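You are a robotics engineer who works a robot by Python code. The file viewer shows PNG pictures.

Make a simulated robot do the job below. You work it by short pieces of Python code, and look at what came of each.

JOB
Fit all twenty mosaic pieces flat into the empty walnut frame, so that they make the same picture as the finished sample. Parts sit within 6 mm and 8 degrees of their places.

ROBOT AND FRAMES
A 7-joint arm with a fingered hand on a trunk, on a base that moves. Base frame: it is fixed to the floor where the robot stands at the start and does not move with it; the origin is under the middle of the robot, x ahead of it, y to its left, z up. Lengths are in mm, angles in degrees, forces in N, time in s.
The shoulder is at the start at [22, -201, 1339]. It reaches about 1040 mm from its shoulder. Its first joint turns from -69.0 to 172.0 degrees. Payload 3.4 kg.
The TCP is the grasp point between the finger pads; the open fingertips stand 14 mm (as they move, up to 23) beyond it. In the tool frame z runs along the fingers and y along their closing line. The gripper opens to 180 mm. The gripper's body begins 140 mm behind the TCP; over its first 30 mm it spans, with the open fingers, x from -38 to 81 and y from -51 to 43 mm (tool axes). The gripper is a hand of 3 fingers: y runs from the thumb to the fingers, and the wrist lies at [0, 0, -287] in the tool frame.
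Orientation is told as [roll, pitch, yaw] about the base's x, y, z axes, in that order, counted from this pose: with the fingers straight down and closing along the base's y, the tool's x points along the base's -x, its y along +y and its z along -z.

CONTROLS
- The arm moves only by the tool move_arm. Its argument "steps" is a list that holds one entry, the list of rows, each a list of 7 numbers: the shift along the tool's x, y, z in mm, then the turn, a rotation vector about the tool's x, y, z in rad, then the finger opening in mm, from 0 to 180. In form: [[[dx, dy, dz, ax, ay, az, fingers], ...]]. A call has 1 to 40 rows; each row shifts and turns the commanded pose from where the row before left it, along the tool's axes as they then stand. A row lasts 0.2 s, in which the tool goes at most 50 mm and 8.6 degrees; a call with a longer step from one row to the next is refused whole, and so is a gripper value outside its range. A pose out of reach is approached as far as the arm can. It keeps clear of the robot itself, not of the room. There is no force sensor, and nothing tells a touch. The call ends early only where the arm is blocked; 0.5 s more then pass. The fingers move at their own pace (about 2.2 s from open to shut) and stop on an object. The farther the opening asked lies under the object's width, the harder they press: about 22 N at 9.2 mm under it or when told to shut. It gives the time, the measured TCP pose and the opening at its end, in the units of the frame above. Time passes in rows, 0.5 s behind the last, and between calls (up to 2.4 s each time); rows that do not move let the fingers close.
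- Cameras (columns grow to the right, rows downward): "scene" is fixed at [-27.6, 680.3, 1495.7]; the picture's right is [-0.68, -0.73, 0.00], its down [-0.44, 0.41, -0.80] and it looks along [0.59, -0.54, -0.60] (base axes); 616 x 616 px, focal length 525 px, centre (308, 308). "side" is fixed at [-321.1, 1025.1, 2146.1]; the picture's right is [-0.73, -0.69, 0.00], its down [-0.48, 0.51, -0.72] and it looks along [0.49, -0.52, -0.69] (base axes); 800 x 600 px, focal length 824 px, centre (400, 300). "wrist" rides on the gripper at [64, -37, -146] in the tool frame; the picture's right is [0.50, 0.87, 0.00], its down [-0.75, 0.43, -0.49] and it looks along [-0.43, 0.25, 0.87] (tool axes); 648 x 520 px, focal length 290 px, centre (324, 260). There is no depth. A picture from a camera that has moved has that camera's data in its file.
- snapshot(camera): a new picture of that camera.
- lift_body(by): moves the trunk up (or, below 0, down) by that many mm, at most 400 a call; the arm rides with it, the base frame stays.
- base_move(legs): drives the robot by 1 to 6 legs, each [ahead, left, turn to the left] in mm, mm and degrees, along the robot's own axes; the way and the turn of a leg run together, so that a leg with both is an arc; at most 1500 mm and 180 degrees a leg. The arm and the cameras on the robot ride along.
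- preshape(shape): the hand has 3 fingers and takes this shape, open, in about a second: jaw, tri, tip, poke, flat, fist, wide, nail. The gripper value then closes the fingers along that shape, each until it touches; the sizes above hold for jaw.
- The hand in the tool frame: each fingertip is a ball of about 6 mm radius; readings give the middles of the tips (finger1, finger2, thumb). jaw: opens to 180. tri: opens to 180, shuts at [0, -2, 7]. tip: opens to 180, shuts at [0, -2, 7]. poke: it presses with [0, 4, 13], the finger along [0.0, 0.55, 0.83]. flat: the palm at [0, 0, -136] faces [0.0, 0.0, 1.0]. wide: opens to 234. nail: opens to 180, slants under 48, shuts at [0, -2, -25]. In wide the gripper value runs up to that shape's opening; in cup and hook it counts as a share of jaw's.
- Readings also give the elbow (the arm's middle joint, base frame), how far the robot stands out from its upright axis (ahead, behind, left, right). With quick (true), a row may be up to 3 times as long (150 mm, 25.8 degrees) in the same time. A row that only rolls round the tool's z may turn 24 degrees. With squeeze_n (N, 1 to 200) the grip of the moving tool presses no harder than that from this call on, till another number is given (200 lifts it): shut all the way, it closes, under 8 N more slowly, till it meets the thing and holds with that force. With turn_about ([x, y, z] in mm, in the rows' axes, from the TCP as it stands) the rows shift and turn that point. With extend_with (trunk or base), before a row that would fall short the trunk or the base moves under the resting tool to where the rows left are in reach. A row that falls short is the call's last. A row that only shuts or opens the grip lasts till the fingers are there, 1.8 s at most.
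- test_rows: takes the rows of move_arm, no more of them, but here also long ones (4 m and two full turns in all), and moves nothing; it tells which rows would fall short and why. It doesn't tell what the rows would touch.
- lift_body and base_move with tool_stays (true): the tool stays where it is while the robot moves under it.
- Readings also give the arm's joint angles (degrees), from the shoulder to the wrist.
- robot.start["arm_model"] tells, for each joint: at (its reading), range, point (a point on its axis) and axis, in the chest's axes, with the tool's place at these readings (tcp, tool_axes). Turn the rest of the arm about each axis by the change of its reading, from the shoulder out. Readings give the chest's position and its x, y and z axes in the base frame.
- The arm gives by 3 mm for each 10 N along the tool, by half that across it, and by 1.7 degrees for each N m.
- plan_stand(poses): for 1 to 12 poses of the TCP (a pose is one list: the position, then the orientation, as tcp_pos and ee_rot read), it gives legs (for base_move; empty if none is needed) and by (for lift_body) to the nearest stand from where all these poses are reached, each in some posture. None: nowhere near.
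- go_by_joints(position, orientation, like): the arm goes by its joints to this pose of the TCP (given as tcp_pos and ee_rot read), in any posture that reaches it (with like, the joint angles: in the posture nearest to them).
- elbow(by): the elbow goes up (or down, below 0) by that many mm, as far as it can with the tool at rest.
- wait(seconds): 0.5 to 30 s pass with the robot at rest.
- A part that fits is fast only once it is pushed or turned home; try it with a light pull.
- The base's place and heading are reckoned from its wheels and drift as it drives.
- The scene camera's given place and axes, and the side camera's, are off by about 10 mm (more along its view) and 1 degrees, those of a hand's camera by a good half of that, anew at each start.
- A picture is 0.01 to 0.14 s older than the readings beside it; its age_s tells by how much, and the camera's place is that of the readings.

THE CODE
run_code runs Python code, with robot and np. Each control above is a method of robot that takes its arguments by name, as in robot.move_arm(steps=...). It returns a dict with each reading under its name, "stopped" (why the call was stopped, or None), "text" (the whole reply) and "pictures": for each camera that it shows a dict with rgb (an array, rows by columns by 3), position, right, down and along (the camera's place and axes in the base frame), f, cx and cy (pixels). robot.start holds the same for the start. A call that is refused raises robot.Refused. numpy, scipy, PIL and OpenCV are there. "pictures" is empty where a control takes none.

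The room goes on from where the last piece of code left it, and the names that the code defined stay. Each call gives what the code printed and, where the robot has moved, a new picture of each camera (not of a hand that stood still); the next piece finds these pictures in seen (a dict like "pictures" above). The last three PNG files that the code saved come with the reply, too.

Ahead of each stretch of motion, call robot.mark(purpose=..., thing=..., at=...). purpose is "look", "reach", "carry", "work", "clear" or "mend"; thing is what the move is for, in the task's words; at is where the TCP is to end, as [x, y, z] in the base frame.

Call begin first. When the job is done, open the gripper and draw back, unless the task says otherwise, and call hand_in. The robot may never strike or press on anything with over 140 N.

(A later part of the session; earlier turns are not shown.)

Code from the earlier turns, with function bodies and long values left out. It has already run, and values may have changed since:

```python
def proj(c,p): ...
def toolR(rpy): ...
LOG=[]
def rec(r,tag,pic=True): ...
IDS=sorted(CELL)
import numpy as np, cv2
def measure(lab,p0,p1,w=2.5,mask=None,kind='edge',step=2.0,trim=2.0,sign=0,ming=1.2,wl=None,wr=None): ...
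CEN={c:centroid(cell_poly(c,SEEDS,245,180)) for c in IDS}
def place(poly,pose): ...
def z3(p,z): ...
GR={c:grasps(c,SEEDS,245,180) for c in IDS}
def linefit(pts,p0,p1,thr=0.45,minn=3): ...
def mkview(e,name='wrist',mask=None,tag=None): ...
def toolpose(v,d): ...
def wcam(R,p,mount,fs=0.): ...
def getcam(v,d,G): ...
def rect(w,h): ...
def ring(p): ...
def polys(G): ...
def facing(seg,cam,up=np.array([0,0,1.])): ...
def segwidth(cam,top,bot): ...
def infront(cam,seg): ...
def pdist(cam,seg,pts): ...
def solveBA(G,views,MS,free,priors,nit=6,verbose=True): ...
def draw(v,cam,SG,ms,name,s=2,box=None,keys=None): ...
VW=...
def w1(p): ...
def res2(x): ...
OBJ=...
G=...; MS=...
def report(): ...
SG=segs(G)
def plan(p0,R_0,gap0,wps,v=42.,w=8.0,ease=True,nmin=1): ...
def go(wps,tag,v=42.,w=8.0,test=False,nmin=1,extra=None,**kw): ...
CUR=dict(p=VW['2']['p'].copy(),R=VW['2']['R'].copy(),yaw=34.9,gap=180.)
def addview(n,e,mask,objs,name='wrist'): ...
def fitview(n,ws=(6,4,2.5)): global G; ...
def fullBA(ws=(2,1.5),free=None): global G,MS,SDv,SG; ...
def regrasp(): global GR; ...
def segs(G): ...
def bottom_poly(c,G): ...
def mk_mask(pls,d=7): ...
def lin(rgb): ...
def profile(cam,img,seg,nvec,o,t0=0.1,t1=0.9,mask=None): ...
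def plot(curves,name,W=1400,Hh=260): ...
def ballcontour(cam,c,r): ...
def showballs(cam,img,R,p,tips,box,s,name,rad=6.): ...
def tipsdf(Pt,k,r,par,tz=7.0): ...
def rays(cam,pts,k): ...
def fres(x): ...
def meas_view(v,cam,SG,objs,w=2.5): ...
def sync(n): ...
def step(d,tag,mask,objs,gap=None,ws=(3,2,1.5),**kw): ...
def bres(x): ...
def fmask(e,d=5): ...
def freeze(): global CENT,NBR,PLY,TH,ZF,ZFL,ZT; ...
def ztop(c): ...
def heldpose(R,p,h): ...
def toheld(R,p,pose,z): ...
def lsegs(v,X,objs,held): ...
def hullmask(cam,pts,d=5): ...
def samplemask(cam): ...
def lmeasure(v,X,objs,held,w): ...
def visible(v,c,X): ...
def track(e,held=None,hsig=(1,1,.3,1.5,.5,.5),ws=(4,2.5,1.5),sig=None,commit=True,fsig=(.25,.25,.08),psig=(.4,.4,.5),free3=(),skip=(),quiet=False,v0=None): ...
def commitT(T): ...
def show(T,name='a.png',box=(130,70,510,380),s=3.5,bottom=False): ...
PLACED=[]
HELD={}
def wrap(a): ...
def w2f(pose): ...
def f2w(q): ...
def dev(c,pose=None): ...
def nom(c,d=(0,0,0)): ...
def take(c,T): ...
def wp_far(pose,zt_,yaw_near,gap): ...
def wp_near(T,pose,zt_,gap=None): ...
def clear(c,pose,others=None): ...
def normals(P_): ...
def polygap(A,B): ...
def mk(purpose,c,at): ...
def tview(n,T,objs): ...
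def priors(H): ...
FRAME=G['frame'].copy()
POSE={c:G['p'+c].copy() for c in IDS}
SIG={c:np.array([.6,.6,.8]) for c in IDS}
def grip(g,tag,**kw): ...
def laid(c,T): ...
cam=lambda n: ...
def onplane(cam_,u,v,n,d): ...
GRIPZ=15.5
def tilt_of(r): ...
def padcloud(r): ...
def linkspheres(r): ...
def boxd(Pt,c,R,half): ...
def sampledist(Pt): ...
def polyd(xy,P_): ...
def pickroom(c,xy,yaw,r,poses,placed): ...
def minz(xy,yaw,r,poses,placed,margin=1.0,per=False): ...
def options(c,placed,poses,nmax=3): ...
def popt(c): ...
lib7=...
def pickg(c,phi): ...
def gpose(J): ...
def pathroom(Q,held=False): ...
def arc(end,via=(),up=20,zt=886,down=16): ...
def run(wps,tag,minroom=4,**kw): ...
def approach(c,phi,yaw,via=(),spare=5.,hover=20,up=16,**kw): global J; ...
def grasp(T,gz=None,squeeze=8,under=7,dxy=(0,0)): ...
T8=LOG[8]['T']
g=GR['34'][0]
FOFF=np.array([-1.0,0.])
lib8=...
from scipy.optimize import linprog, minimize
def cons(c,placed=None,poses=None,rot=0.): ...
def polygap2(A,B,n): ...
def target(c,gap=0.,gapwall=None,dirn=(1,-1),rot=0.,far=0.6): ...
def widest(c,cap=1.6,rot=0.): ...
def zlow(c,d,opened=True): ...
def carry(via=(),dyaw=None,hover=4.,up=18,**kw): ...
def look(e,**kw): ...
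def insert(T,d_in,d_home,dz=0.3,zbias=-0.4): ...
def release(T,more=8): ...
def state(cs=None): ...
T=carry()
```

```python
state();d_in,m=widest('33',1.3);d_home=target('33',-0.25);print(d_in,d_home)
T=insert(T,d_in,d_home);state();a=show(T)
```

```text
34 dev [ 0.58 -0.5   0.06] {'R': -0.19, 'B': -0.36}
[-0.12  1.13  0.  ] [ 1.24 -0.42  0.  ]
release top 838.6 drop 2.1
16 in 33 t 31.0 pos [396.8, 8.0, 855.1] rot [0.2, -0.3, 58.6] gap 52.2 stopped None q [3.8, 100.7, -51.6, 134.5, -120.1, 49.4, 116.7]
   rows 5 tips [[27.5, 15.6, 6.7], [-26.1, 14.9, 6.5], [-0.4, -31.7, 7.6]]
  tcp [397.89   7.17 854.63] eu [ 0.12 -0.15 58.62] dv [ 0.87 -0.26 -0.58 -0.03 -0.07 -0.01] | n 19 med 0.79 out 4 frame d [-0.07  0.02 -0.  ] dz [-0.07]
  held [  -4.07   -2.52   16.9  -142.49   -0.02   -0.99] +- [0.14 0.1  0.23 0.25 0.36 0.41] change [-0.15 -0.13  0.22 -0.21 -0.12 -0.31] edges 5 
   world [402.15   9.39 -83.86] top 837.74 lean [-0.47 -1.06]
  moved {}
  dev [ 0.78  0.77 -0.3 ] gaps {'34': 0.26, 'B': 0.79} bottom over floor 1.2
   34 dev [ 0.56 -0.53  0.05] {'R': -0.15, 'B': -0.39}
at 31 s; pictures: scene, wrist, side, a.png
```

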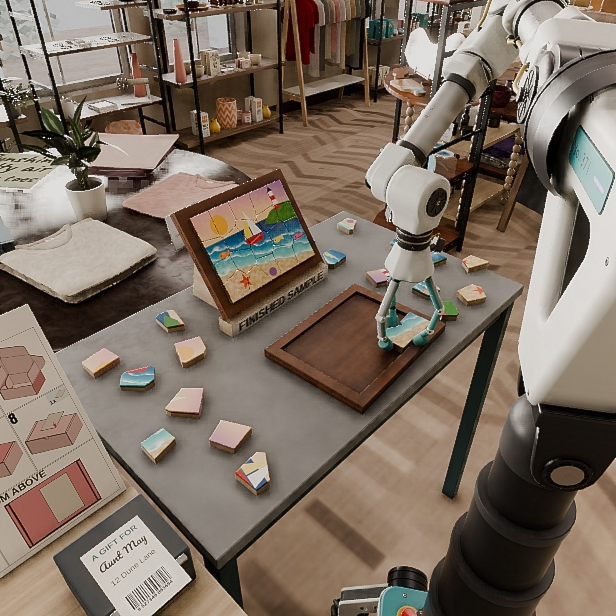

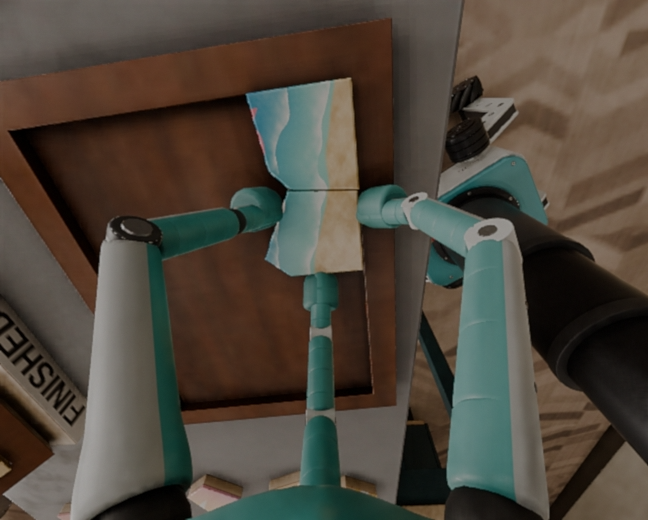

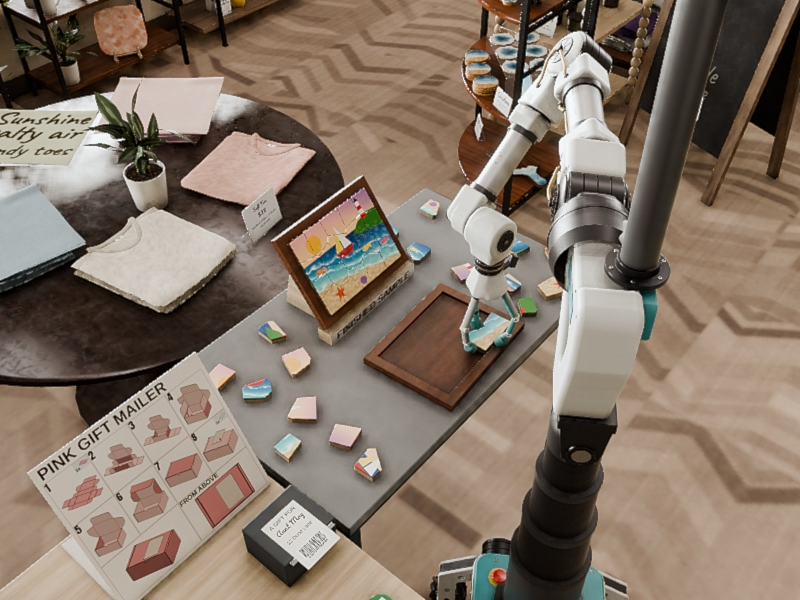

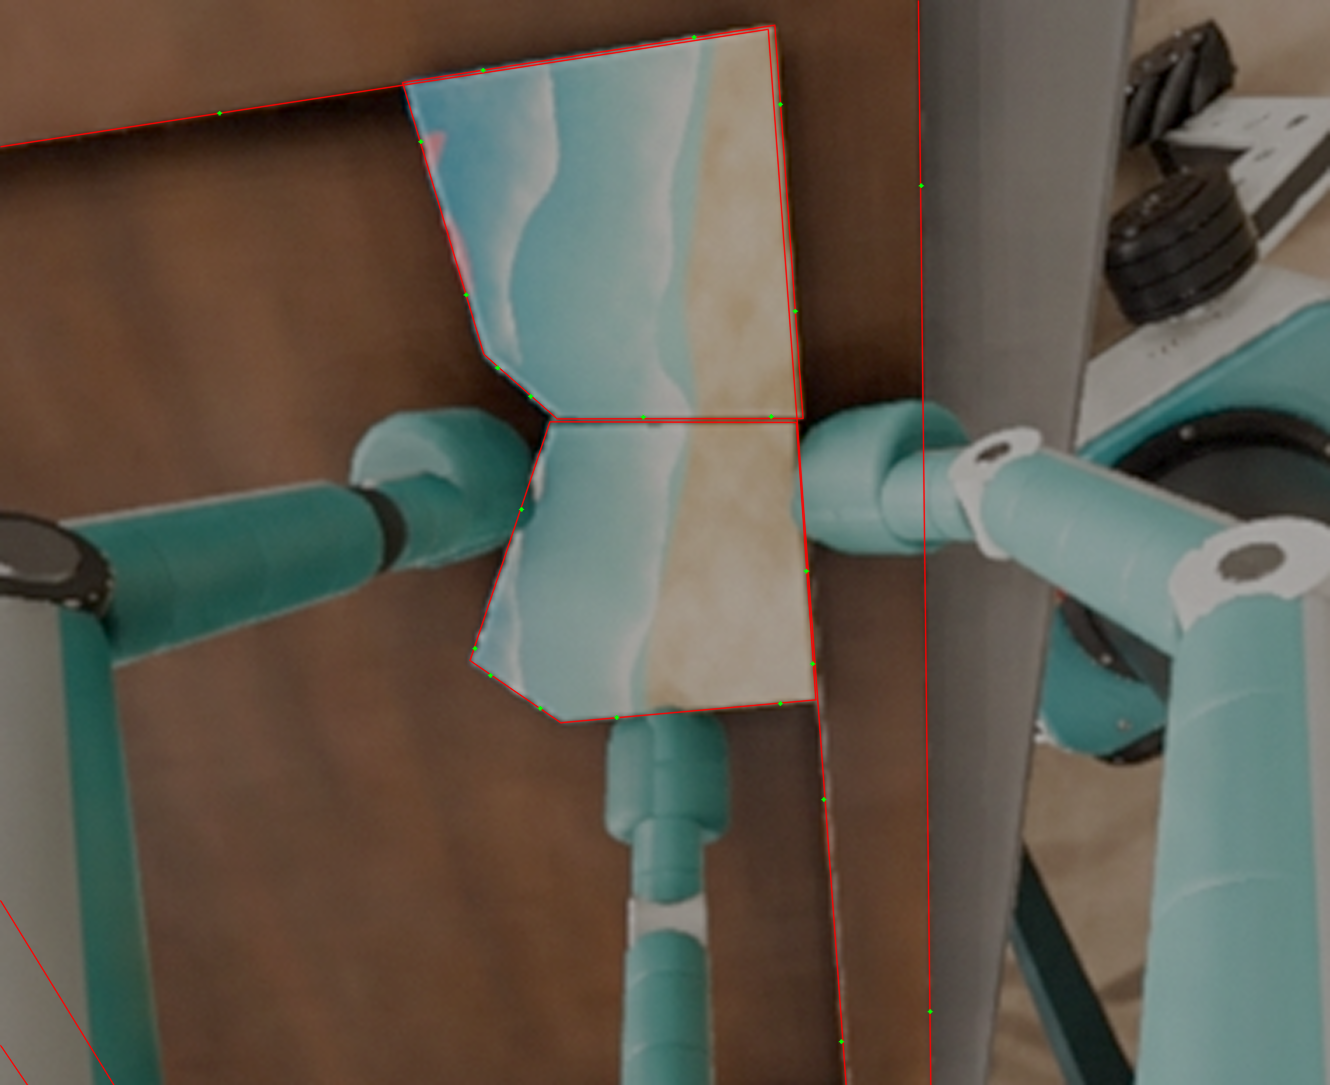

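```python
def nudge(T,d,z=None,tag='home'):
    c=J['c'];e=go([wp_near(T,nom(c,d),T['hz'] if z is None else z)],tag+' '+c,v=12);return look(e,psig=(.6,.6,.7))
T=nudge(T,(1.25,-0.7,0),T['hz']+0.2);state()
T=release(T);state();a=show(T)
```

```text
17 home 33 t 32.0 pos [395.0, 5.9, 854.8] rot [0.3, -0.1, 59.1] gap 52.5 stopped None q [3.7, 101.0, -51.8, 134.8, -120.5, 49.1, 116.5]
   rows 1 cmd [397.01   4.77 855.37] 59.19 err [-2.01  1.13 -0.57] tips [[27.5, 15.6, 6.7], [-26.1, 14.9, 6.5], [-0.4, -31.7, 7.6]] chest z 1338.7
  tcp [395.93   6.18 854.49] eu [ 0.26 -0.25 59.11] dv [ 1.08 -0.45 -0.35  0.13 -0.1  -0.03] | n 19 med 0.78 out 2 frame d [-0.04  0.05  0.01] dz [-0.15]
  held [  -4.74   -2.49   16.88 -142.73    0.41    0.01] +- [0.11 0.08 0.22 0.22 0.32 0.3 ] change [-0.68  0.03 -0.02 -0.24  0.43  1.01] edges 5 
   world [400.48   9.07 -83.63] top 837.62 lean [-0.25 -0.13]
  moved {'34': [-0.4, -0.1, -0.0]}
  dev [ 0.96 -0.9  -0.08] gaps {'34': 0.02, 'B': -0.77} bottom over floor 1.1
   34 dev [ 0.61 -0.89  0.03] {'R': -0.2, 'B': -0.74}
18 open 33 t 33.4 pos [396.2, 5.8, 855.4] rot [0.3, -0.1, 59.1] gap 60.0 stopped None q [3.7, 101.1, -51.9, 134.7, -120.3, 49.0, 116.4]
   tips [[31.1, 17.6, 6.7], [-30.7, 17.9, 7.0], [0.2, -35.8, 7.2]]
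  free fit z,tilt [-1.08  0.24 -0.17] +- [0.43 0.39 0.77] dz [-0.06]
  tcp [395.65   5.31 854.72] eu [ 0.2  -0.18 59.1 ] dv [-0.65 -0.53 -0.07  0.11 -0.05  0.01] | n 19 med 0.99 out 2 frame d [-0.03  0.02 -0.02] dz [-0.38]
  moved {}
   33 dev [ 1.33 -0.75  0.15] {'34': -0.41, 'B': -0.65}
   34 dev [ 0.57 -0.6   0.08] {'R': -0.18, 'B': -0.47, '33': -0.41}
   33 dev [ 1.33 -0.75  0.15] {'34': -0.41, 'B': -0.65}
at 33 s; pictures: scene, wrist, side, a.png
```

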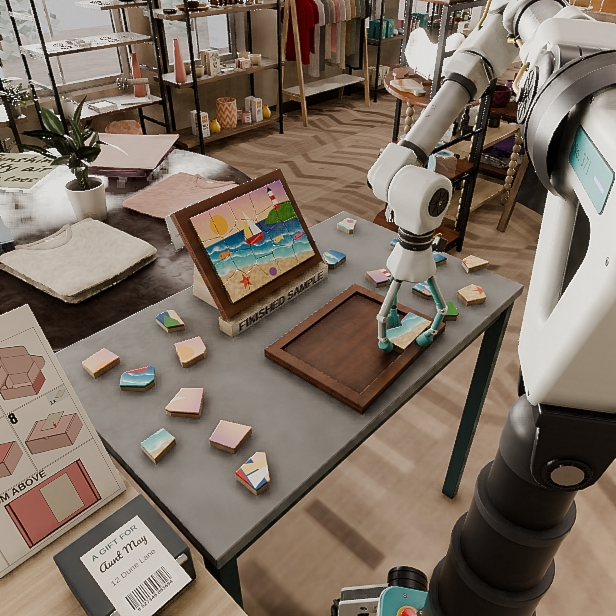

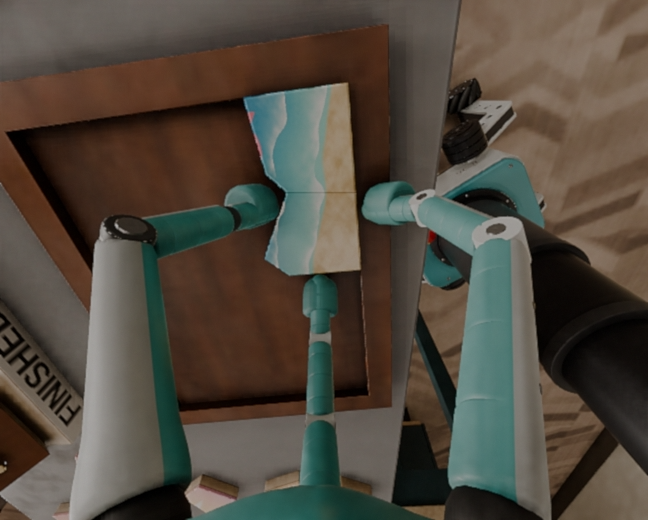

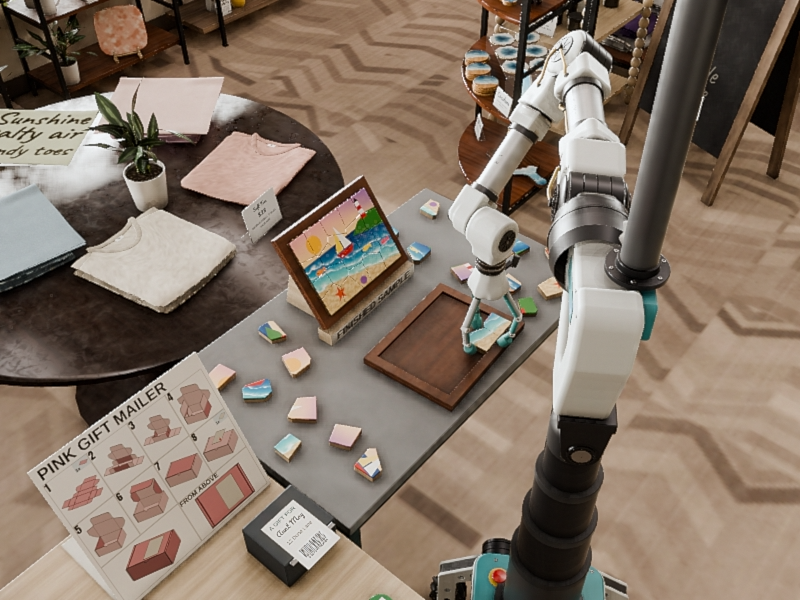

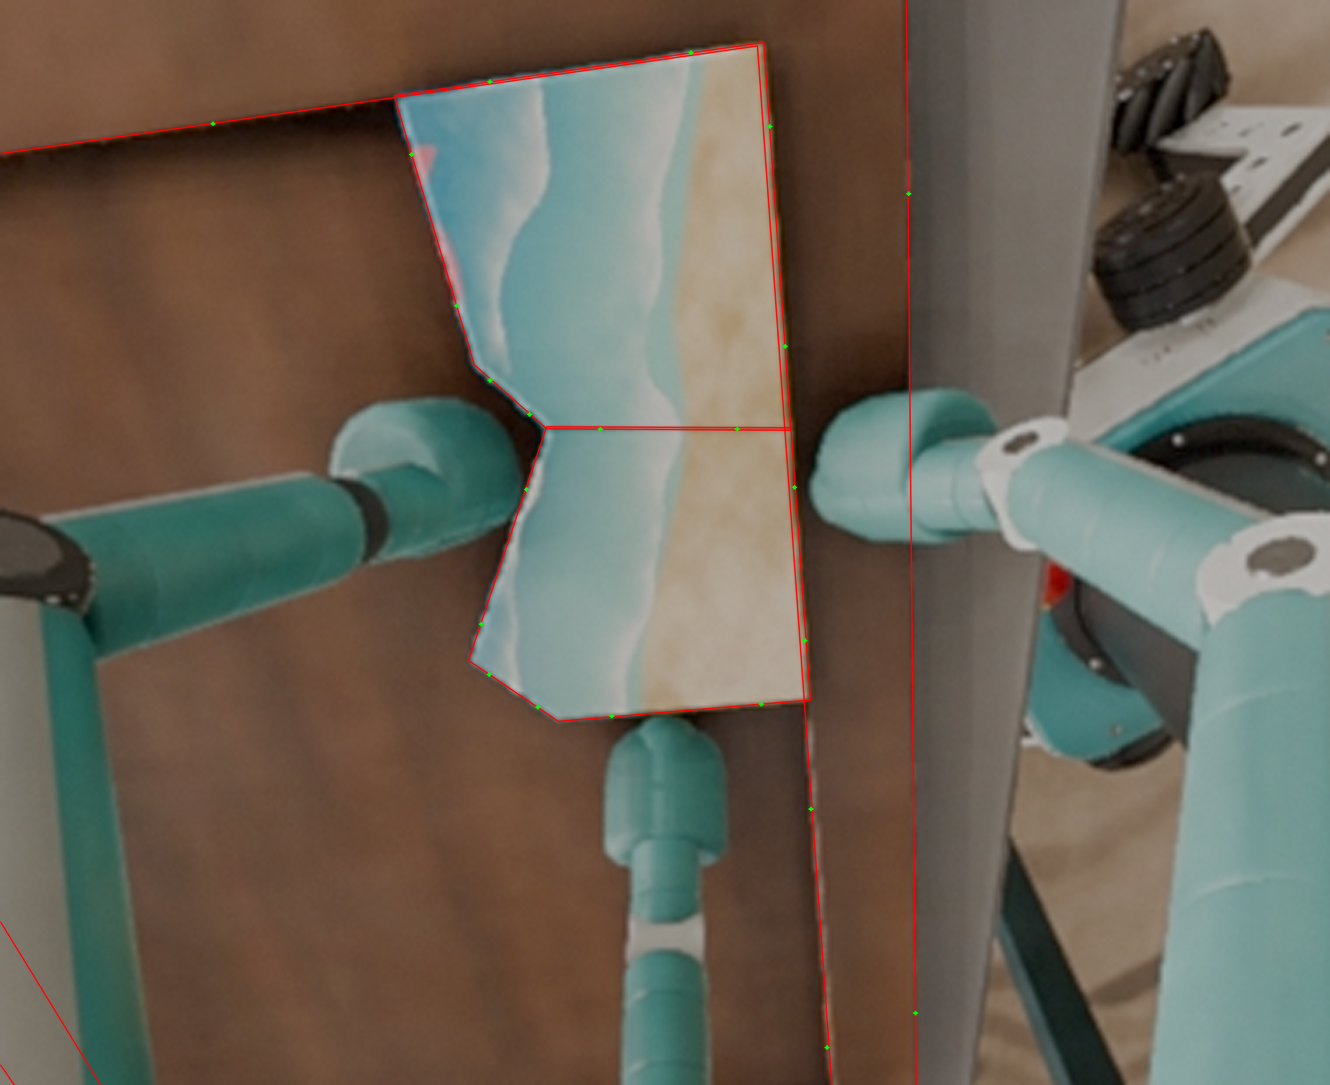

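```python
J0=dict(c='32',g=pickg('32',100),yaw=198);xy,y=gpose(J0);print(xy,y)
wps=arc((*xy,ZT+TH+GRIPZ+20,y,56),up=16)+[(*xy,ZT+TH+GRIPZ,y,56)]
Q=go(wps,'t',test=True);print(pathroom(Q),len(Q))
```

```text
[ 801.05 -279.9 ] 197.72922465129705
21 rows: every row is in reach
fingertips at the last pose, as now bent (base frame): [[835.0, -287.0, 833.0], [775.0, -306.0, 833.0], [789.0, -245.0, 833.0]]
44.242717055268145 21
at 33 s; pictures: scene, wrist, side
```

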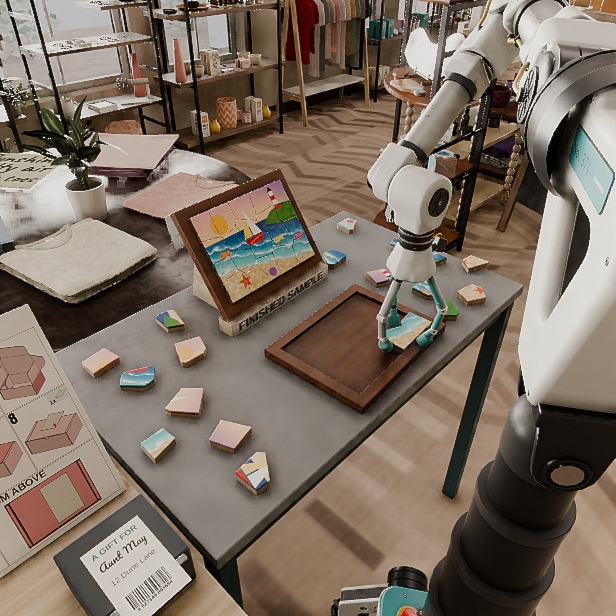

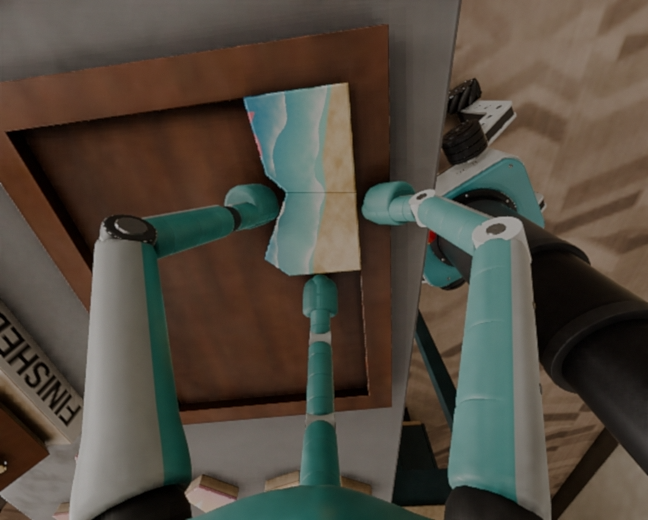

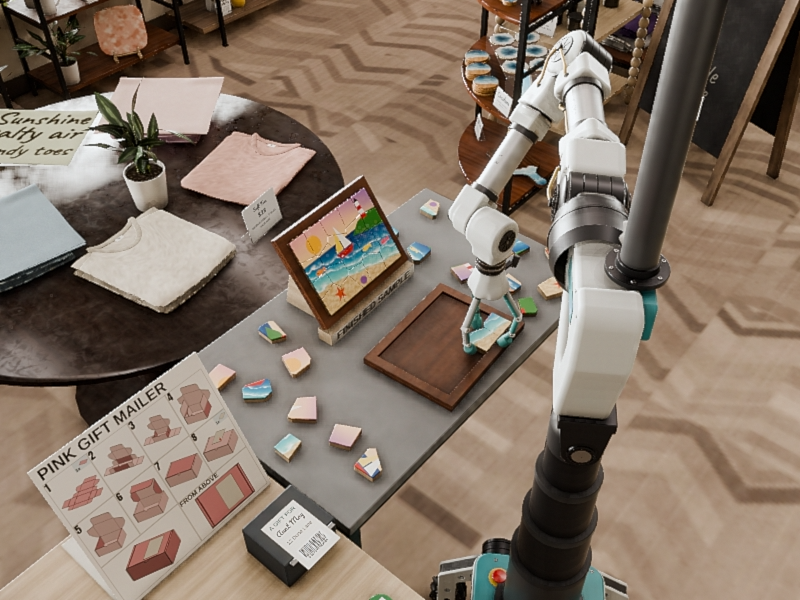

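```python
T=approach('32',100,198,spare=6)
if T: a=show(T);print(T['e']['elbow'])
```

```text
room (np.float64(133.75303177669477), 'sample') yaw 197.72922465129705 open 55.862141554485845
19 above 32 t 37.9 pos [800.4, -280.5, 859.8] rot [-0.3, -0.3, -162.3] gap 57.2 stopped None q [37.1, 73.7, -47.4, 24.3, -87.1, 74.3, -127.9]
   rows 20 cmd [ 801.05 -279.9   860.06] 197.73 err [-0.65 -0.6  -0.26] tips [[28.8, 17.3, 6.3], [-30.1, 18.1, 7.1], [0.1, -34.7, 6.8]] chest z 1340.3
  tcp [ 802.51 -278.61  859.73] eu [  -0.45   -0.2  -162.35] dv [ 2.12  2.03  0.66  0.17 -0.06 -0.06] | n 26 med 0.57 out 6 frame d [0. 0. 0.] dz [0.]
  moved {'11': [-0.5, 0.1, 0.3], '21': [-0.6, 0.7, -0.4], '32': [1.7, 2.3, -0.2]}
[463.1, -190.4, 1247.9]
at 38 s; pictures: scene, wrist, side, a.png
```

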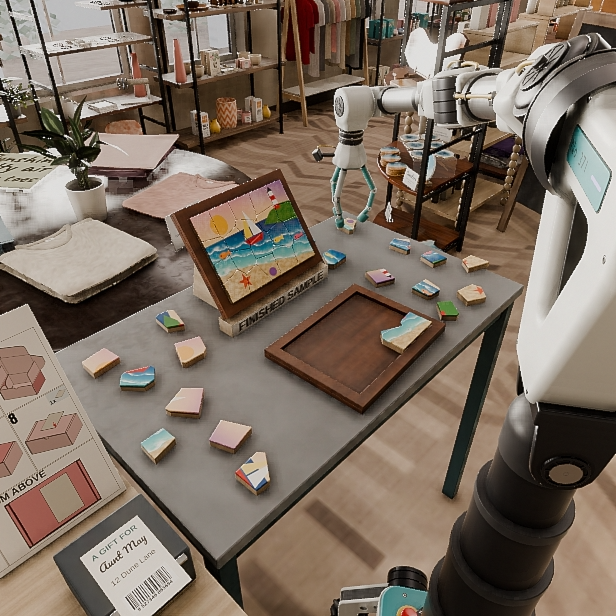

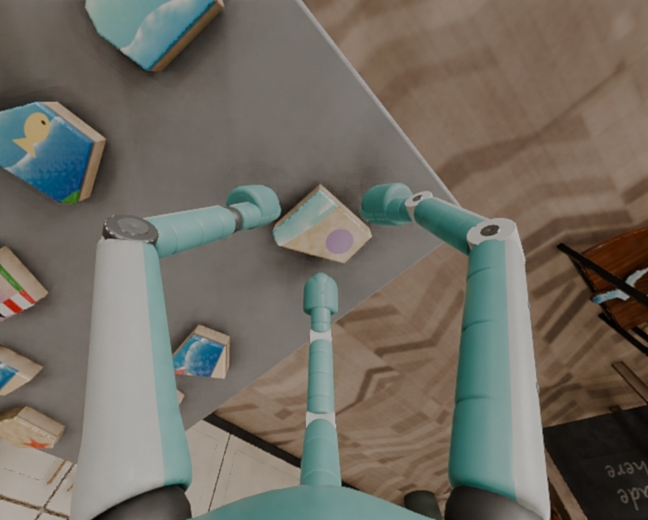

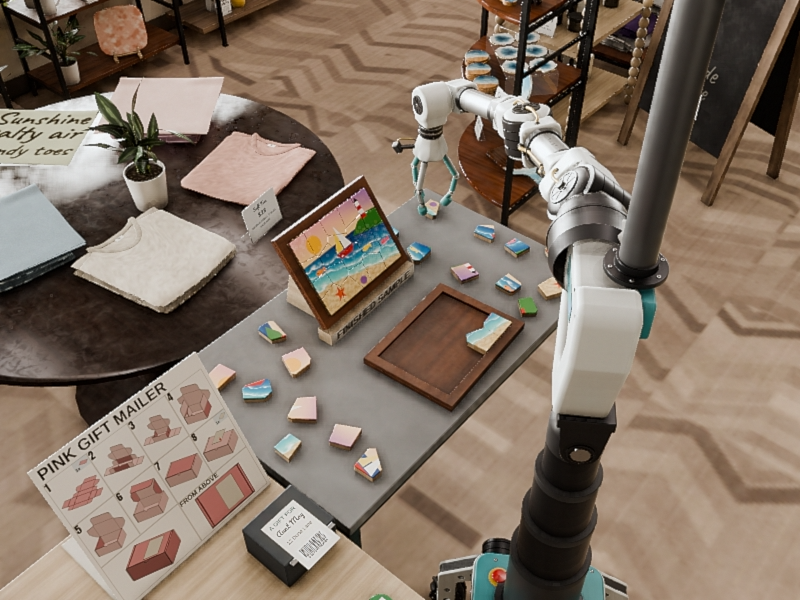

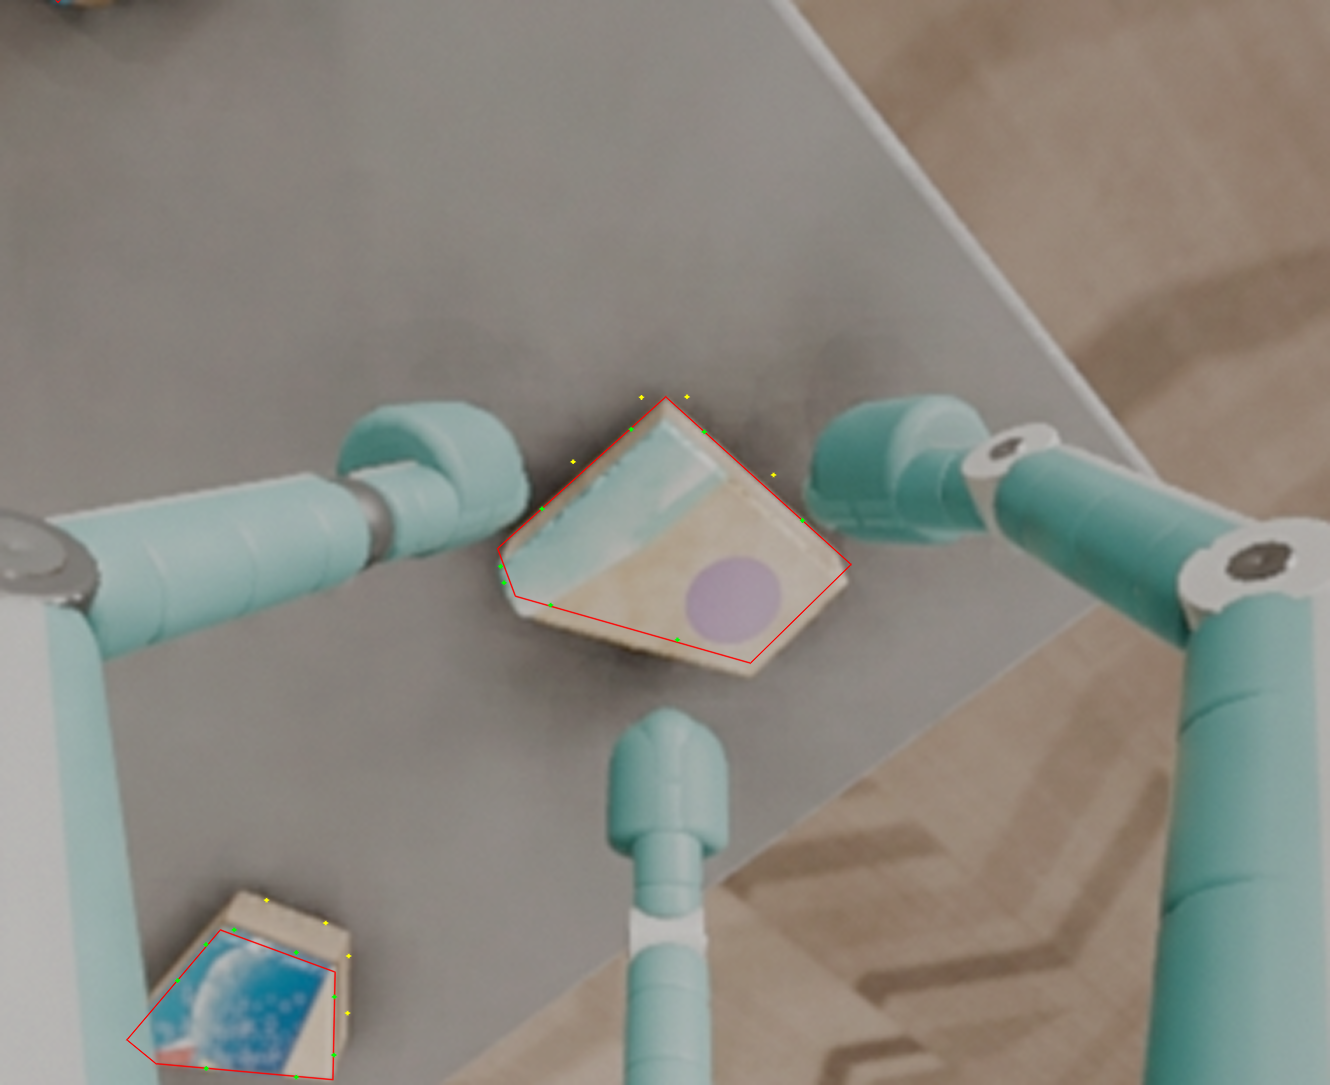

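```python
lib9 = r'''
def gradimg(v):
    if 'gx' not in v:
        b=cv2.GaussianBlur(v['lab'],(0,0),0.7);v['gx']=cv2.Sobel(b,cv2.CV_32F,1,0,ksize=3)/8;v['gy']=cv2.Sobel(b,cv2.CV_32F,0,1,ksize=3)/8
    return v['gx'],v['gy']
def coarse(v,cam,c,pose,z,rng=5.,rot=5.,mask=None,bottom=True):
    gx,gy=gradimg(v);mask=v['mask'] if mask is None else mask
    def score(th,ds):
        P_=place(PLY[c],pose+[0,0,th]);top=ring(z3(P_,z));pts=[];nv=[];wt=[]
        for sg in top:
            L=np.linalg.norm(sg[1]-sg[0]);t=np.linspace(.08,.92,max(2,int(L/2)))[:,None];q=sg[0]+t*(sg[1]-sg[0]);a=proj(cam,sg);d=a[1]-a[0];n=np.array([d[1],-d[0]])/np.hypot(*d)
            f=facing(sg,cam)>0
            pts.append(q);nv+=[n]*len(q);wt+=[0.6 if f else 1.]*len(q)
            if f and bottom: pts.append(q-[0,0,TH]);nv+=[n]*len(q);wt+=[.6]*len(q)
        pts=np.concatenate(pts);nv=np.array(nv);wt=np.array(wt)
        uv=proj(cam,pts[None]+z3(ds,0)[:,None]);m=(uv-.5).astype(np.float32)
        f=lambda im:cv2.remap(im,m[...,0],m[...,1],cv2.INTER_LINEAR)
        g=np.linalg.norm(f(gx)*nv[None,:,:1]+f(gy)*nv[None,:,1:],axis=-1)
        u0=np.clip(proj(cam,pts).astype(int),0,[647,519]);ok=mask[u0[:,1],u0[:,0]]==0
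        return (np.sqrt(np.minimum(g,12))*wt*ok).sum(1)
    g=np.arange(-rng,rng+.01,.4);ds=np.stack(np.meshgrid(g,g),-1).reshape(-1,2);best=(-1,)
    for th in np.arange(-rot,rot+.01,1.):
        s=score(th,ds);i=s.argmax()
        if s[i]>best[0]: best=(s[i],ds[i],th)
    return pose+[*best[1],best[2]]
def prefit(e,cs,rng=5.,rot=4.,v0=None,bottom=True):
    v=mkview(e,mask=fmask(e));cam=wcam(*toolpose(v,np.zeros(6) if v0 is None else np.array(v0)),G['mount'])
    for c in cs:
        q=coarse(v,cam,c,POSE[c],ztop(c),rng,rot,bottom=bottom);print('  coarse',c,q-POSE[c]);POSE[c]=q
'''
open('lib9.py','w').write(lib9); exec(lib9)
for c in ('32','11','21','23','04','10','30','24'): POSE[c]=G['p'+c].copy();SIG[c]=np.array([1.5,1.5,1.5])
prefit(LOG[19],['32','21','23','11'])
T=track(LOG[19],ws=(2.5,1.5,1.5));a=show(T,box=(0,0,460,460),s=3)
```

```text
coarse 32 [-3.  -2.2  0. ]
  coarse 21 [-2.2 -1.8  0. ]
  coarse 23 [-2.6 -2.6  0. ]
  coarse 11 [-2.2 -1.8  1. ]
  tcp [ 800.19 -280.54  859.49] eu [  -0.4    -0.27 -162.29] dv [-0.2   0.11  0.42  0.1  -0.    0.  ] | n 24 med 0.64 out 4 frame d [0. 0. 0.] dz [0.]
  moved {'04': [0.5, 0.3, 1.7], '10': [1.4, -0.0, 0.2], '11': [-0.7, -0.2, -0.5], '21': [-1.0, -0.1, 1.3], '23': [0.7, -0.2, 0.1]}
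at 38 s; pictures: a.png
```

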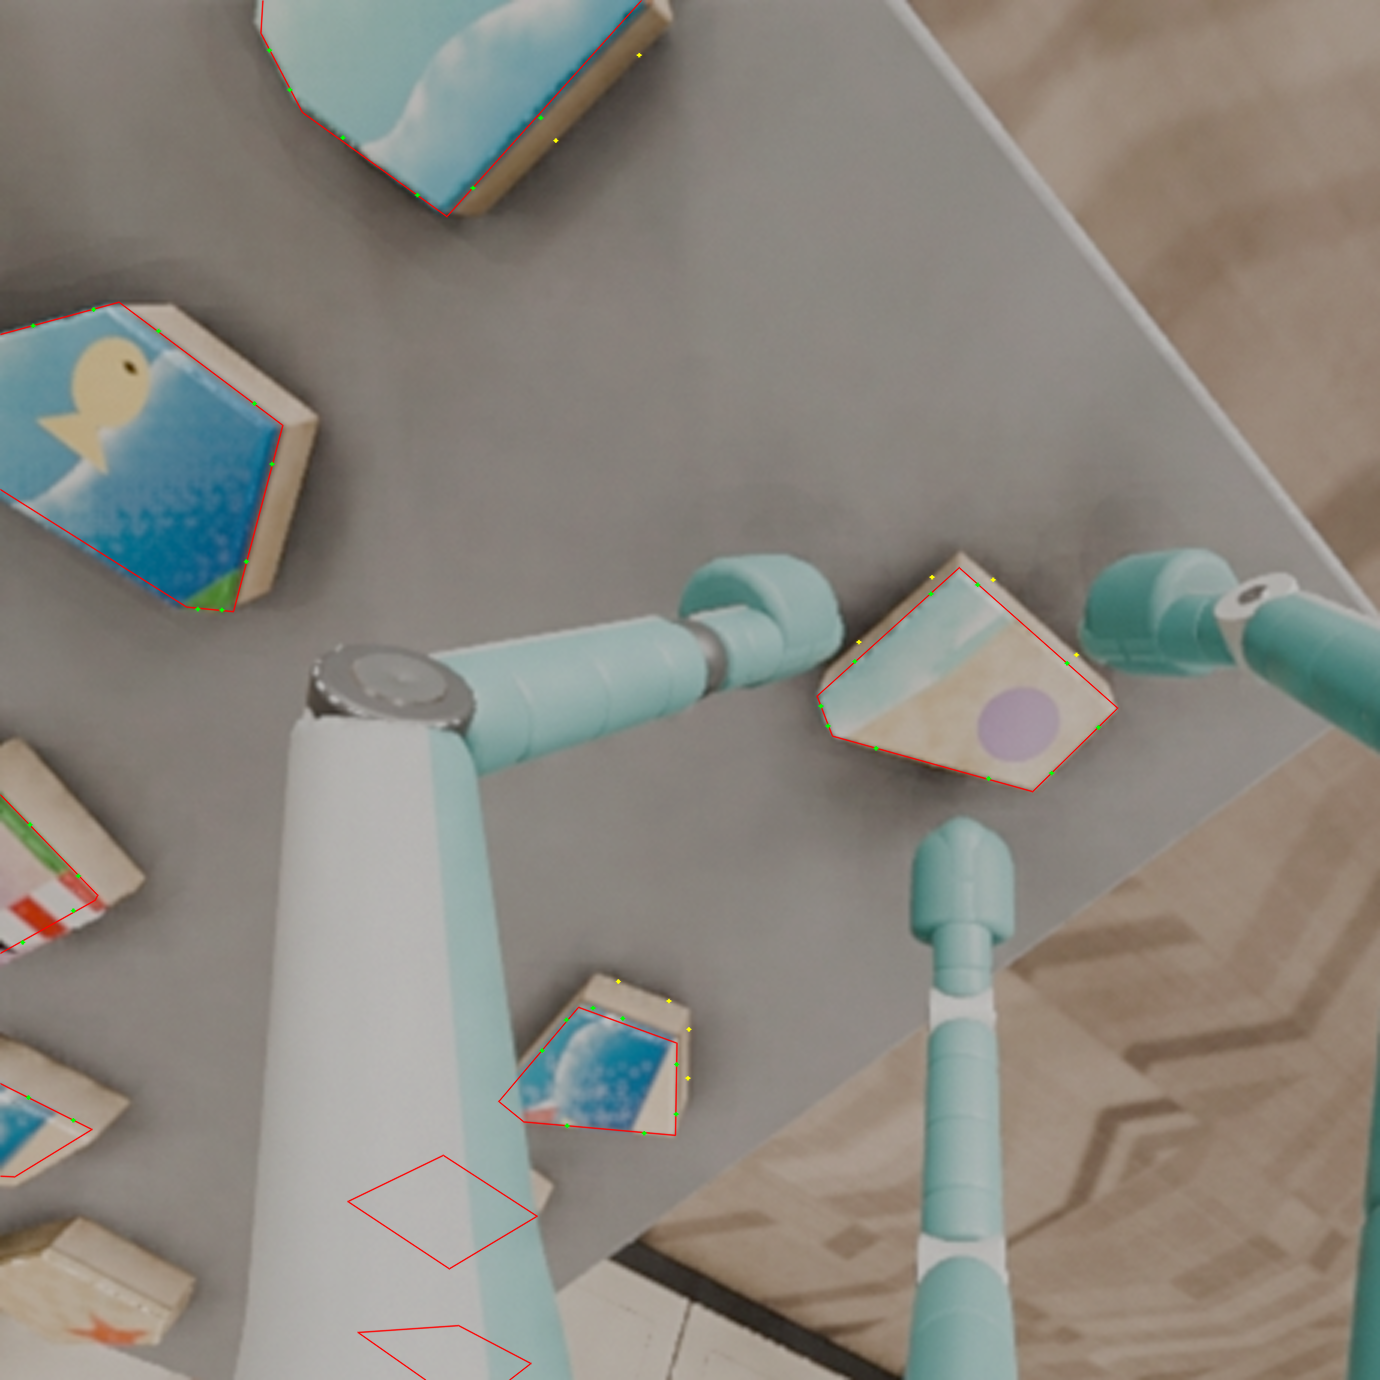

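```python
lib10 = r'''
def madd(out,v,cam,SGx,key,i,ww,mask,scale=1.,lum=False,**kw):
    sg=SGx[key][i]
    if not infront(cam,sg): return False
    if lum and 'L' not in v: v['L']=v['lab']*np.float32([1,0,0])
    a=proj(cam,sg);pts,g=measure(v['L'] if lum else v['lab'],a[0],a[1],ww,mask,**kw);lf=linefit(pts,a[0],a[1],minn=3 if kw.get('kind','edge')=='edge' else 5)
    if lf and (not lum or lf[2]>=0.45*nsamp(a,mask)): out.append((key,i,lf[0],lf[1]*scale,lf[2]));return True
    return False
def nsamp(a,mask):
    L=np.hypot(*(a[1]-a[0]));q=a[0]+np.linspace(0,1,max(2,int((L-4)/2)+1))[:,None]*(a[1]-a[0]);ok=((q>4)&(q<[644,516])).all(1);q=q[ok].astype(int)
    return len(q) if mask is None else int((mask[q[:,1],q[:,0]]==0).sum())
def side_edges(out,v,cam,SGx,c,i,w,mask,bottom=True):
    sg=SGx['t'+c][i]
    if not infront(cam,sg): return
    if facing(sg,cam)<=0: madd(out,v,cam,SGx,'t'+c,i,w,mask);return
    sw=segwidth(cam,sg,SGx['b'+c][i])
    if sw<0.4: madd(out,v,cam,SGx,'t'+c,i,w,mask,1.3);return
    dark=sw>1.5 and madd(out,v,cam,SGx,'t'+c,i,min(w,max(sw/2,1.5)),mask,1.3 if sw>3.5 else 2.2,lum=True,sign=-1,ming=5.5)
    if bottom and (sw>3.5 or (not dark and sw>1.5)):
        if not dark: madd(out,v,cam,SGx,'b'+c,i,min(w,max(sw/2,1.5)),mask,1.6,lum=True,sign=-1,ming=3)
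        else: madd(out,v,cam,SGx,'b'+c,i,min(w,sw/2),mask,3.5)
_mv_old=meas_view
def meas_view(v,cam,SG,objs,w=2.5):
    out=_mv_old(v,cam,SG,[o for o in objs if o not in IDS or v['kind']!='wrist'],w)
    if v['kind']=='wrist':
        for c in objs:
            if c in IDS:
                for i in range(len(SG['t'+c])): side_edges(out,v,cam,SG,c,i,w,v['mask'])
    return out
def lmeasure(v,X,objs,held,w):
    SGl,cam=lsegs(v,X,objs,held);base=v['mask']|samplemask(cam);out=[];m1=base.copy();dm=2*int(np.ceil(w))+1
    if 'L' not in v: v['L']=v['lab']*np.float32([1,0,0])
    hull=lambda c,d:hullmask(cam,np.r_[SGl['t'+c][:,0],SGl['b'+c][:,0]],d)
    if held: m1|=hull(held,dm+2)
    m2=m1.copy();tops={}
    for c in objs:
        if c in PLACED and c!=held: m2|=hull(c,dm+2);tops[c]=hullmask(cam,SGl['t'+c][:,0],dm+2)
    out+=meas_view(dict(v,mask=m2),cam,SGl,[c for c in objs if c not in PLACED and c!=held],w)
    for c in objs:
        if c in PLACED or c==held:
            mk=v['mask'] if c==held else m1
            for i,sg in enumerate(SGl['t'+c]):
                nb=NBR[c][i]
                if not infront(cam,sg): continue
                if c!=held and nb in PLACED and nb!=held and nb in objs:
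                    if segwidth(cam,sg,SGl['t'+nb][NBR[nb].index(c)])<3.0:
                        if c<nb: madd(out,v,cam,SGl,'s'+c+nb,0,min(w,2),mk,2.0,kind='ridge',ming=0.5)
                    else: madd(out,v,cam,SGl,'t'+c,i,1.5,mk,2.0,sign=-1)
                    continue
                zb=SGl['b'+c][i][:,2].mean();free=(nb not in PLACED and nb not in 'TBLR') if (c!=held or zb<ZT+ZFL+TH+1) else True
                o2=[];side_edges(o2,v,cam,SGl,c,i,w,mk,bottom=free)
                for m in o2:
                    if m[0][0]=='b' and (c!=held or zb<ZT+ZFL+TH+1):
                        q=np.clip(m[2].astype(int),0,[647,519])
                        if any(t[q[:,1],q[:,0]].any() for k,t in tops.items() if k!=c): continue
                    out.append(m)
    return out
'''
open('lib10.py','w').write(lib10); exec(lib10)
def tview(n,T,objs):
    v=dict(T['v']);m=v['mask']|samplemask(T['cam'])
    if T['held']: m=m|hullmask(T['cam'],np.r_[T['SG']['t'+T['held']][:,0],T['SG']['b'+T['held']][:,0]],7)
    for c in T['objs']:
        if c in PLACED and c!=T['held']: m=m|hullmask(T['cam'],np.r_[T['SG']['t'+c][:,0],T['SG']['b'+c][:,0]],7)
    v['mask']=m;VW[n]=v;G['v'+n]=T['X']['v'].copy();OBJ[n]=objs
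tview('13',LOG[13]['T'],['frame','33','01','02','03','13','22','20'])
T19=LOG[19]['T'];tview('19',T19,['32','21','23','11']);G['v19']=T19['X']['v']+[2.5,2.2,0,0,0,0]
for c in ('32','21','23','11'): G['p'+c]=POSE[c]+[2.5,2.2,0]
for k in ('5','7'): VW7=VW['7'];OBJ[k]=['frame','34']
Gold=dict(G);fullBA((2.5,2,1.5,1.5))
print('seed change',np.abs(G['seeds']-Gold['seeds']).max(),G['bins'])
draw(VW['19'],getcam(VW['19'],G['v19'],G),SG,MS['19'],'a.png',3,(0,0,460,460),keys=[k for k in SG if k[0] in 'tb' and k[1:] in OBJ['19']])
```

```text
n 1380 med 0.53 out 0.043 prior 29.9
n 1382 med 0.53 out 0.038 prior 30.1
n 1398 med 0.54 out 0.03 prior 29.3
n 1398 med 0.54 out 0.029 prior 29.5
mount [ 2.35 -1.03 -1.44 -0.39  0.27 -0.16] +- [0.3  0.31 0.05 0.04 0.04 0.06]
fs [0.] +- [0.]
pic [250.46 184.51] +- [0.27 0.23]
ins [0.27] +- [0.02]
z [810.79  14.09  19.14  11.44] +- [0.32 0.12 0.14 0.26]
frame [459.07  58.46 -83.74] +- [0.28 0.28 0.06]
fdim [250.86 184.53 293.54 227.56] +- [0.22 0.18 0.26 0.22]
sample [729.2   82.02 948.96 -85.18  54.89   0.08] +- [0.34 0.34 0.28 0.09 0.09 0.06]
S [-11.89   3.28  -5.72  -0.36   0.15  -1.2 ] 119
D [ 7.65 10.65 -7.17  0.13 -0.49 -0.83] 99
0 [-3.91 -4.22 -0.17 -0.01  0.09 -0.17] 70
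1 [-0.93 -1.93 -0.37  0.04  0.01 -0.08] 82
2 [-0.29 -0.32  0.15 -0.03  0.05 -0.03] 85
3 [-0.25  0.5   0.08  0.03  0.01  0.04] 64
4 [0.05 0.87 0.33 0.04 0.07 0.02] 31
5 [ 0.26 -0.43 -0.33  0.04 -0.   -0.01] 13
6 [-0.57  0.49 -0.32  0.03  0.04  0.05] 29
7 [ 0.29 -0.89 -0.27  0.03 -0.01  0.  ] 13
9 [ 0.55 -0.14  0.52 -0.09  0.06 -0.02] 43
13 [-0.12 -0.    0.36 -0.01 -0.03 -0.02] 32
19 [ 0.22  0.04  0.07 -0.02  0.02 -0.02] 19
seed change 0.5088555497551539 [0.33]
at 38 s; pictures: a.png
```

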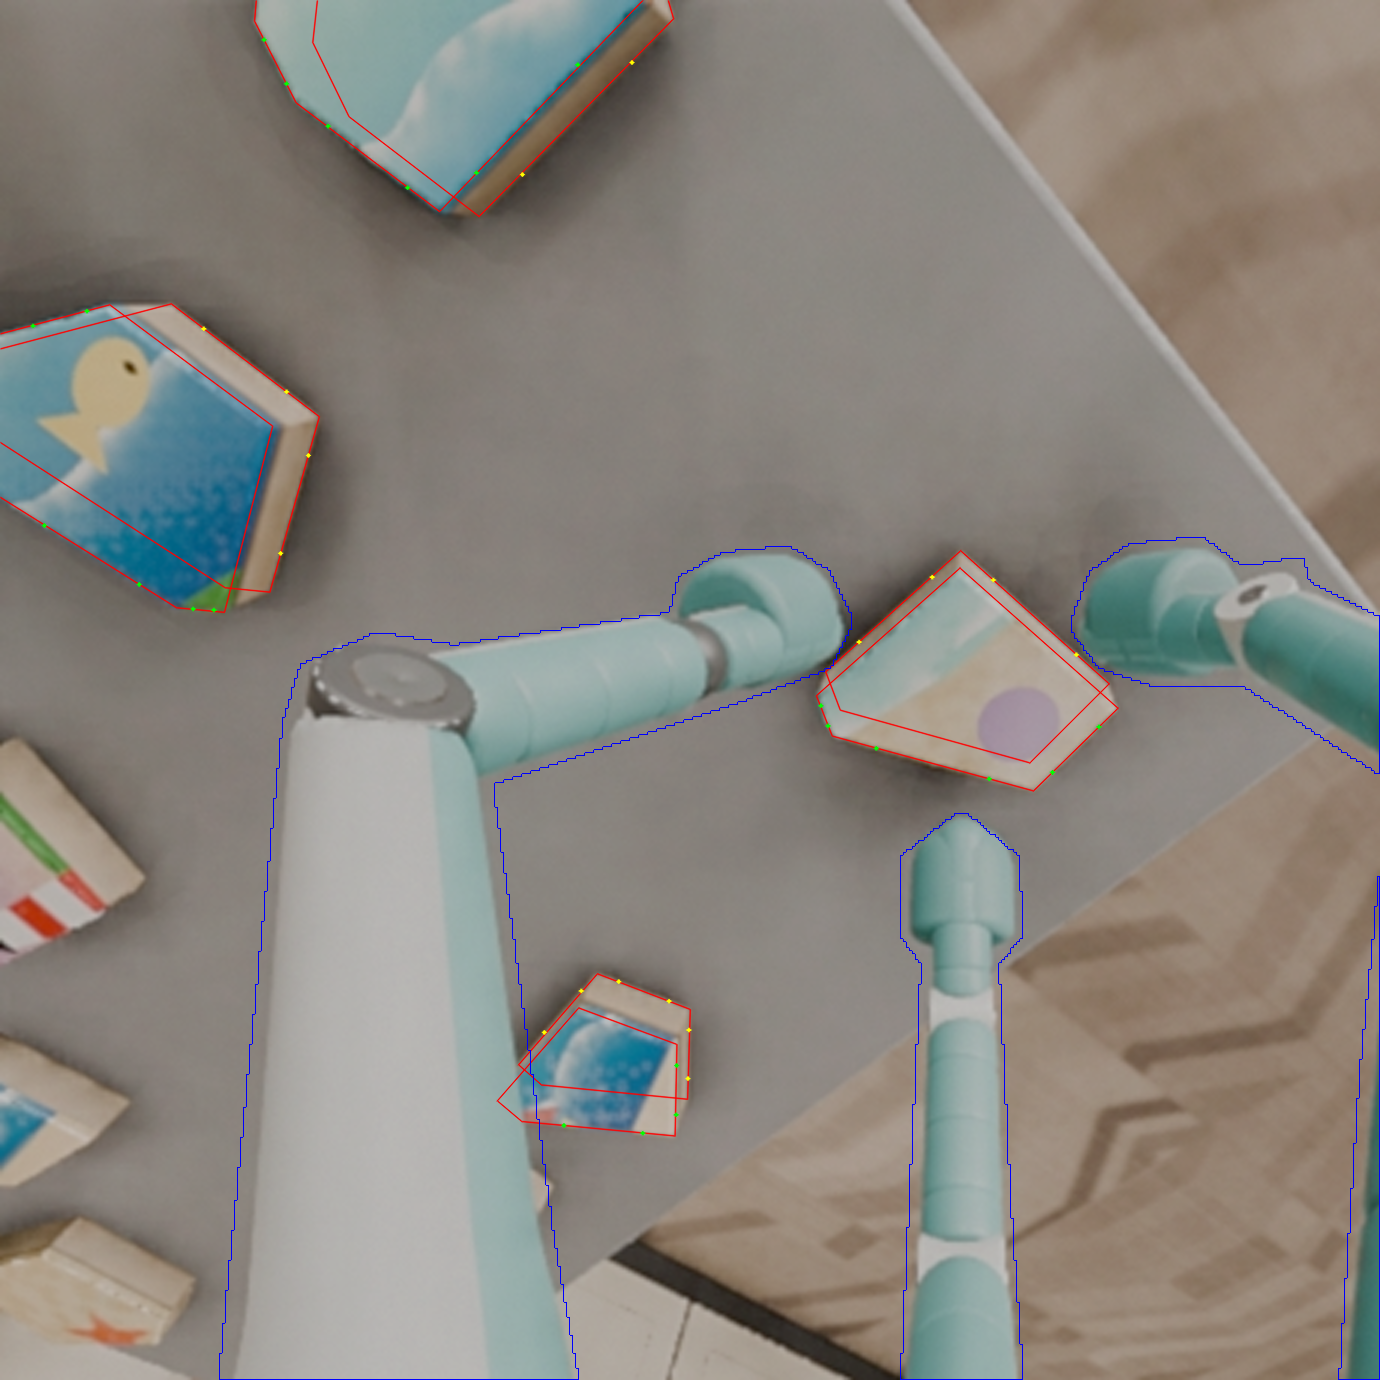

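```python
def rebase(zfl=11.7):
    global FRAME
    dv={c:dev(c) for c in PLACED};G['z'][3]=zfl;freeze();FRAME=G['frame'].copy()
    for c in IDS:
        if c in PLACED: POSE[c]=nom(c,dv[c])
        else: POSE[c]=G['p'+c].copy();SIG[c]=np.array([.6,.6,.8])
    regrasp()
rebase();FOFF=np.array([0.1,0.]);GRIPZ=16.2
T=track(LOG[18]);state()
J['g']=pickg('32',100)
T=track(LOG[19],ws=(2.5,1.5))
T=grasp(T);a=show(T,bottom=True)
```

```text
tcp [395.44   5.61 854.53] eu [ 0.25 -0.2  59.11] dv [-0.86 -0.23 -0.26  0.15 -0.02  0.02] | n 19 med 0.91 out 2 frame d [ 0.11  0.04 -0.01] dz [-0.35]
  moved {}
   34 dev [ 0.64 -0.73  0.11] {'R': -0.22, 'B': -0.5, '33': -0.2}
   33 dev [ 1.36 -0.9   0.12] {'34': -0.2, 'B': -0.68}
  tcp [ 800.64 -280.67  859.35] eu [  -0.35   -0.32 -162.32] dv [ 0.24 -0.02  0.28  0.04  0.03 -0.03] | n 23 med 0.40 out 0 frame d [0. 0. 0.] dz [0.]
  moved {'10': [0.4, -0.1, -0.1]}
20 grip 32 t 41.1 pos [796.7, -281.1, 841.6] rot [0.0, -0.5, -162.3] gap 40.1 stopped None q [35.0, 72.8, -47.2, 24.1, -86.0, 72.4, -127.9]
   rows 6 cmd [ 798.54 -281.29  841.78] 197.61 err [-1.84  0.19 -0.18] tips [[21.3, 13.1, 6.0], [-22.9, 12.8, 7.4], [0.4, -23.2, 5.8]] chest z 1340.2
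  tcp [ 796.78 -279.9   841.33] eu [   0.     -0.41 -162.3 ] dv [ 0.39  0.46 -0.11  0.02 -0.03  0.03] | n 20 med 0.48 out 1 frame d [0. 0. 0.] dz [0.]
  moved {'32': [1.2, 0.9, -1.5]}
  piece [ 799.28 -282.19    6.06    5.67   -5.4     4.24] +- [0.34 0.3  0.29 0.69 0.73 0.72]
held [  3.1    5.11  16.73 171.57   0.06   0.36]
  grip centre in tool [ 3.49  4.1  16.73] width 43.8 read 40.1
at 41 s; pictures: scene, wrist, side, a.png
```

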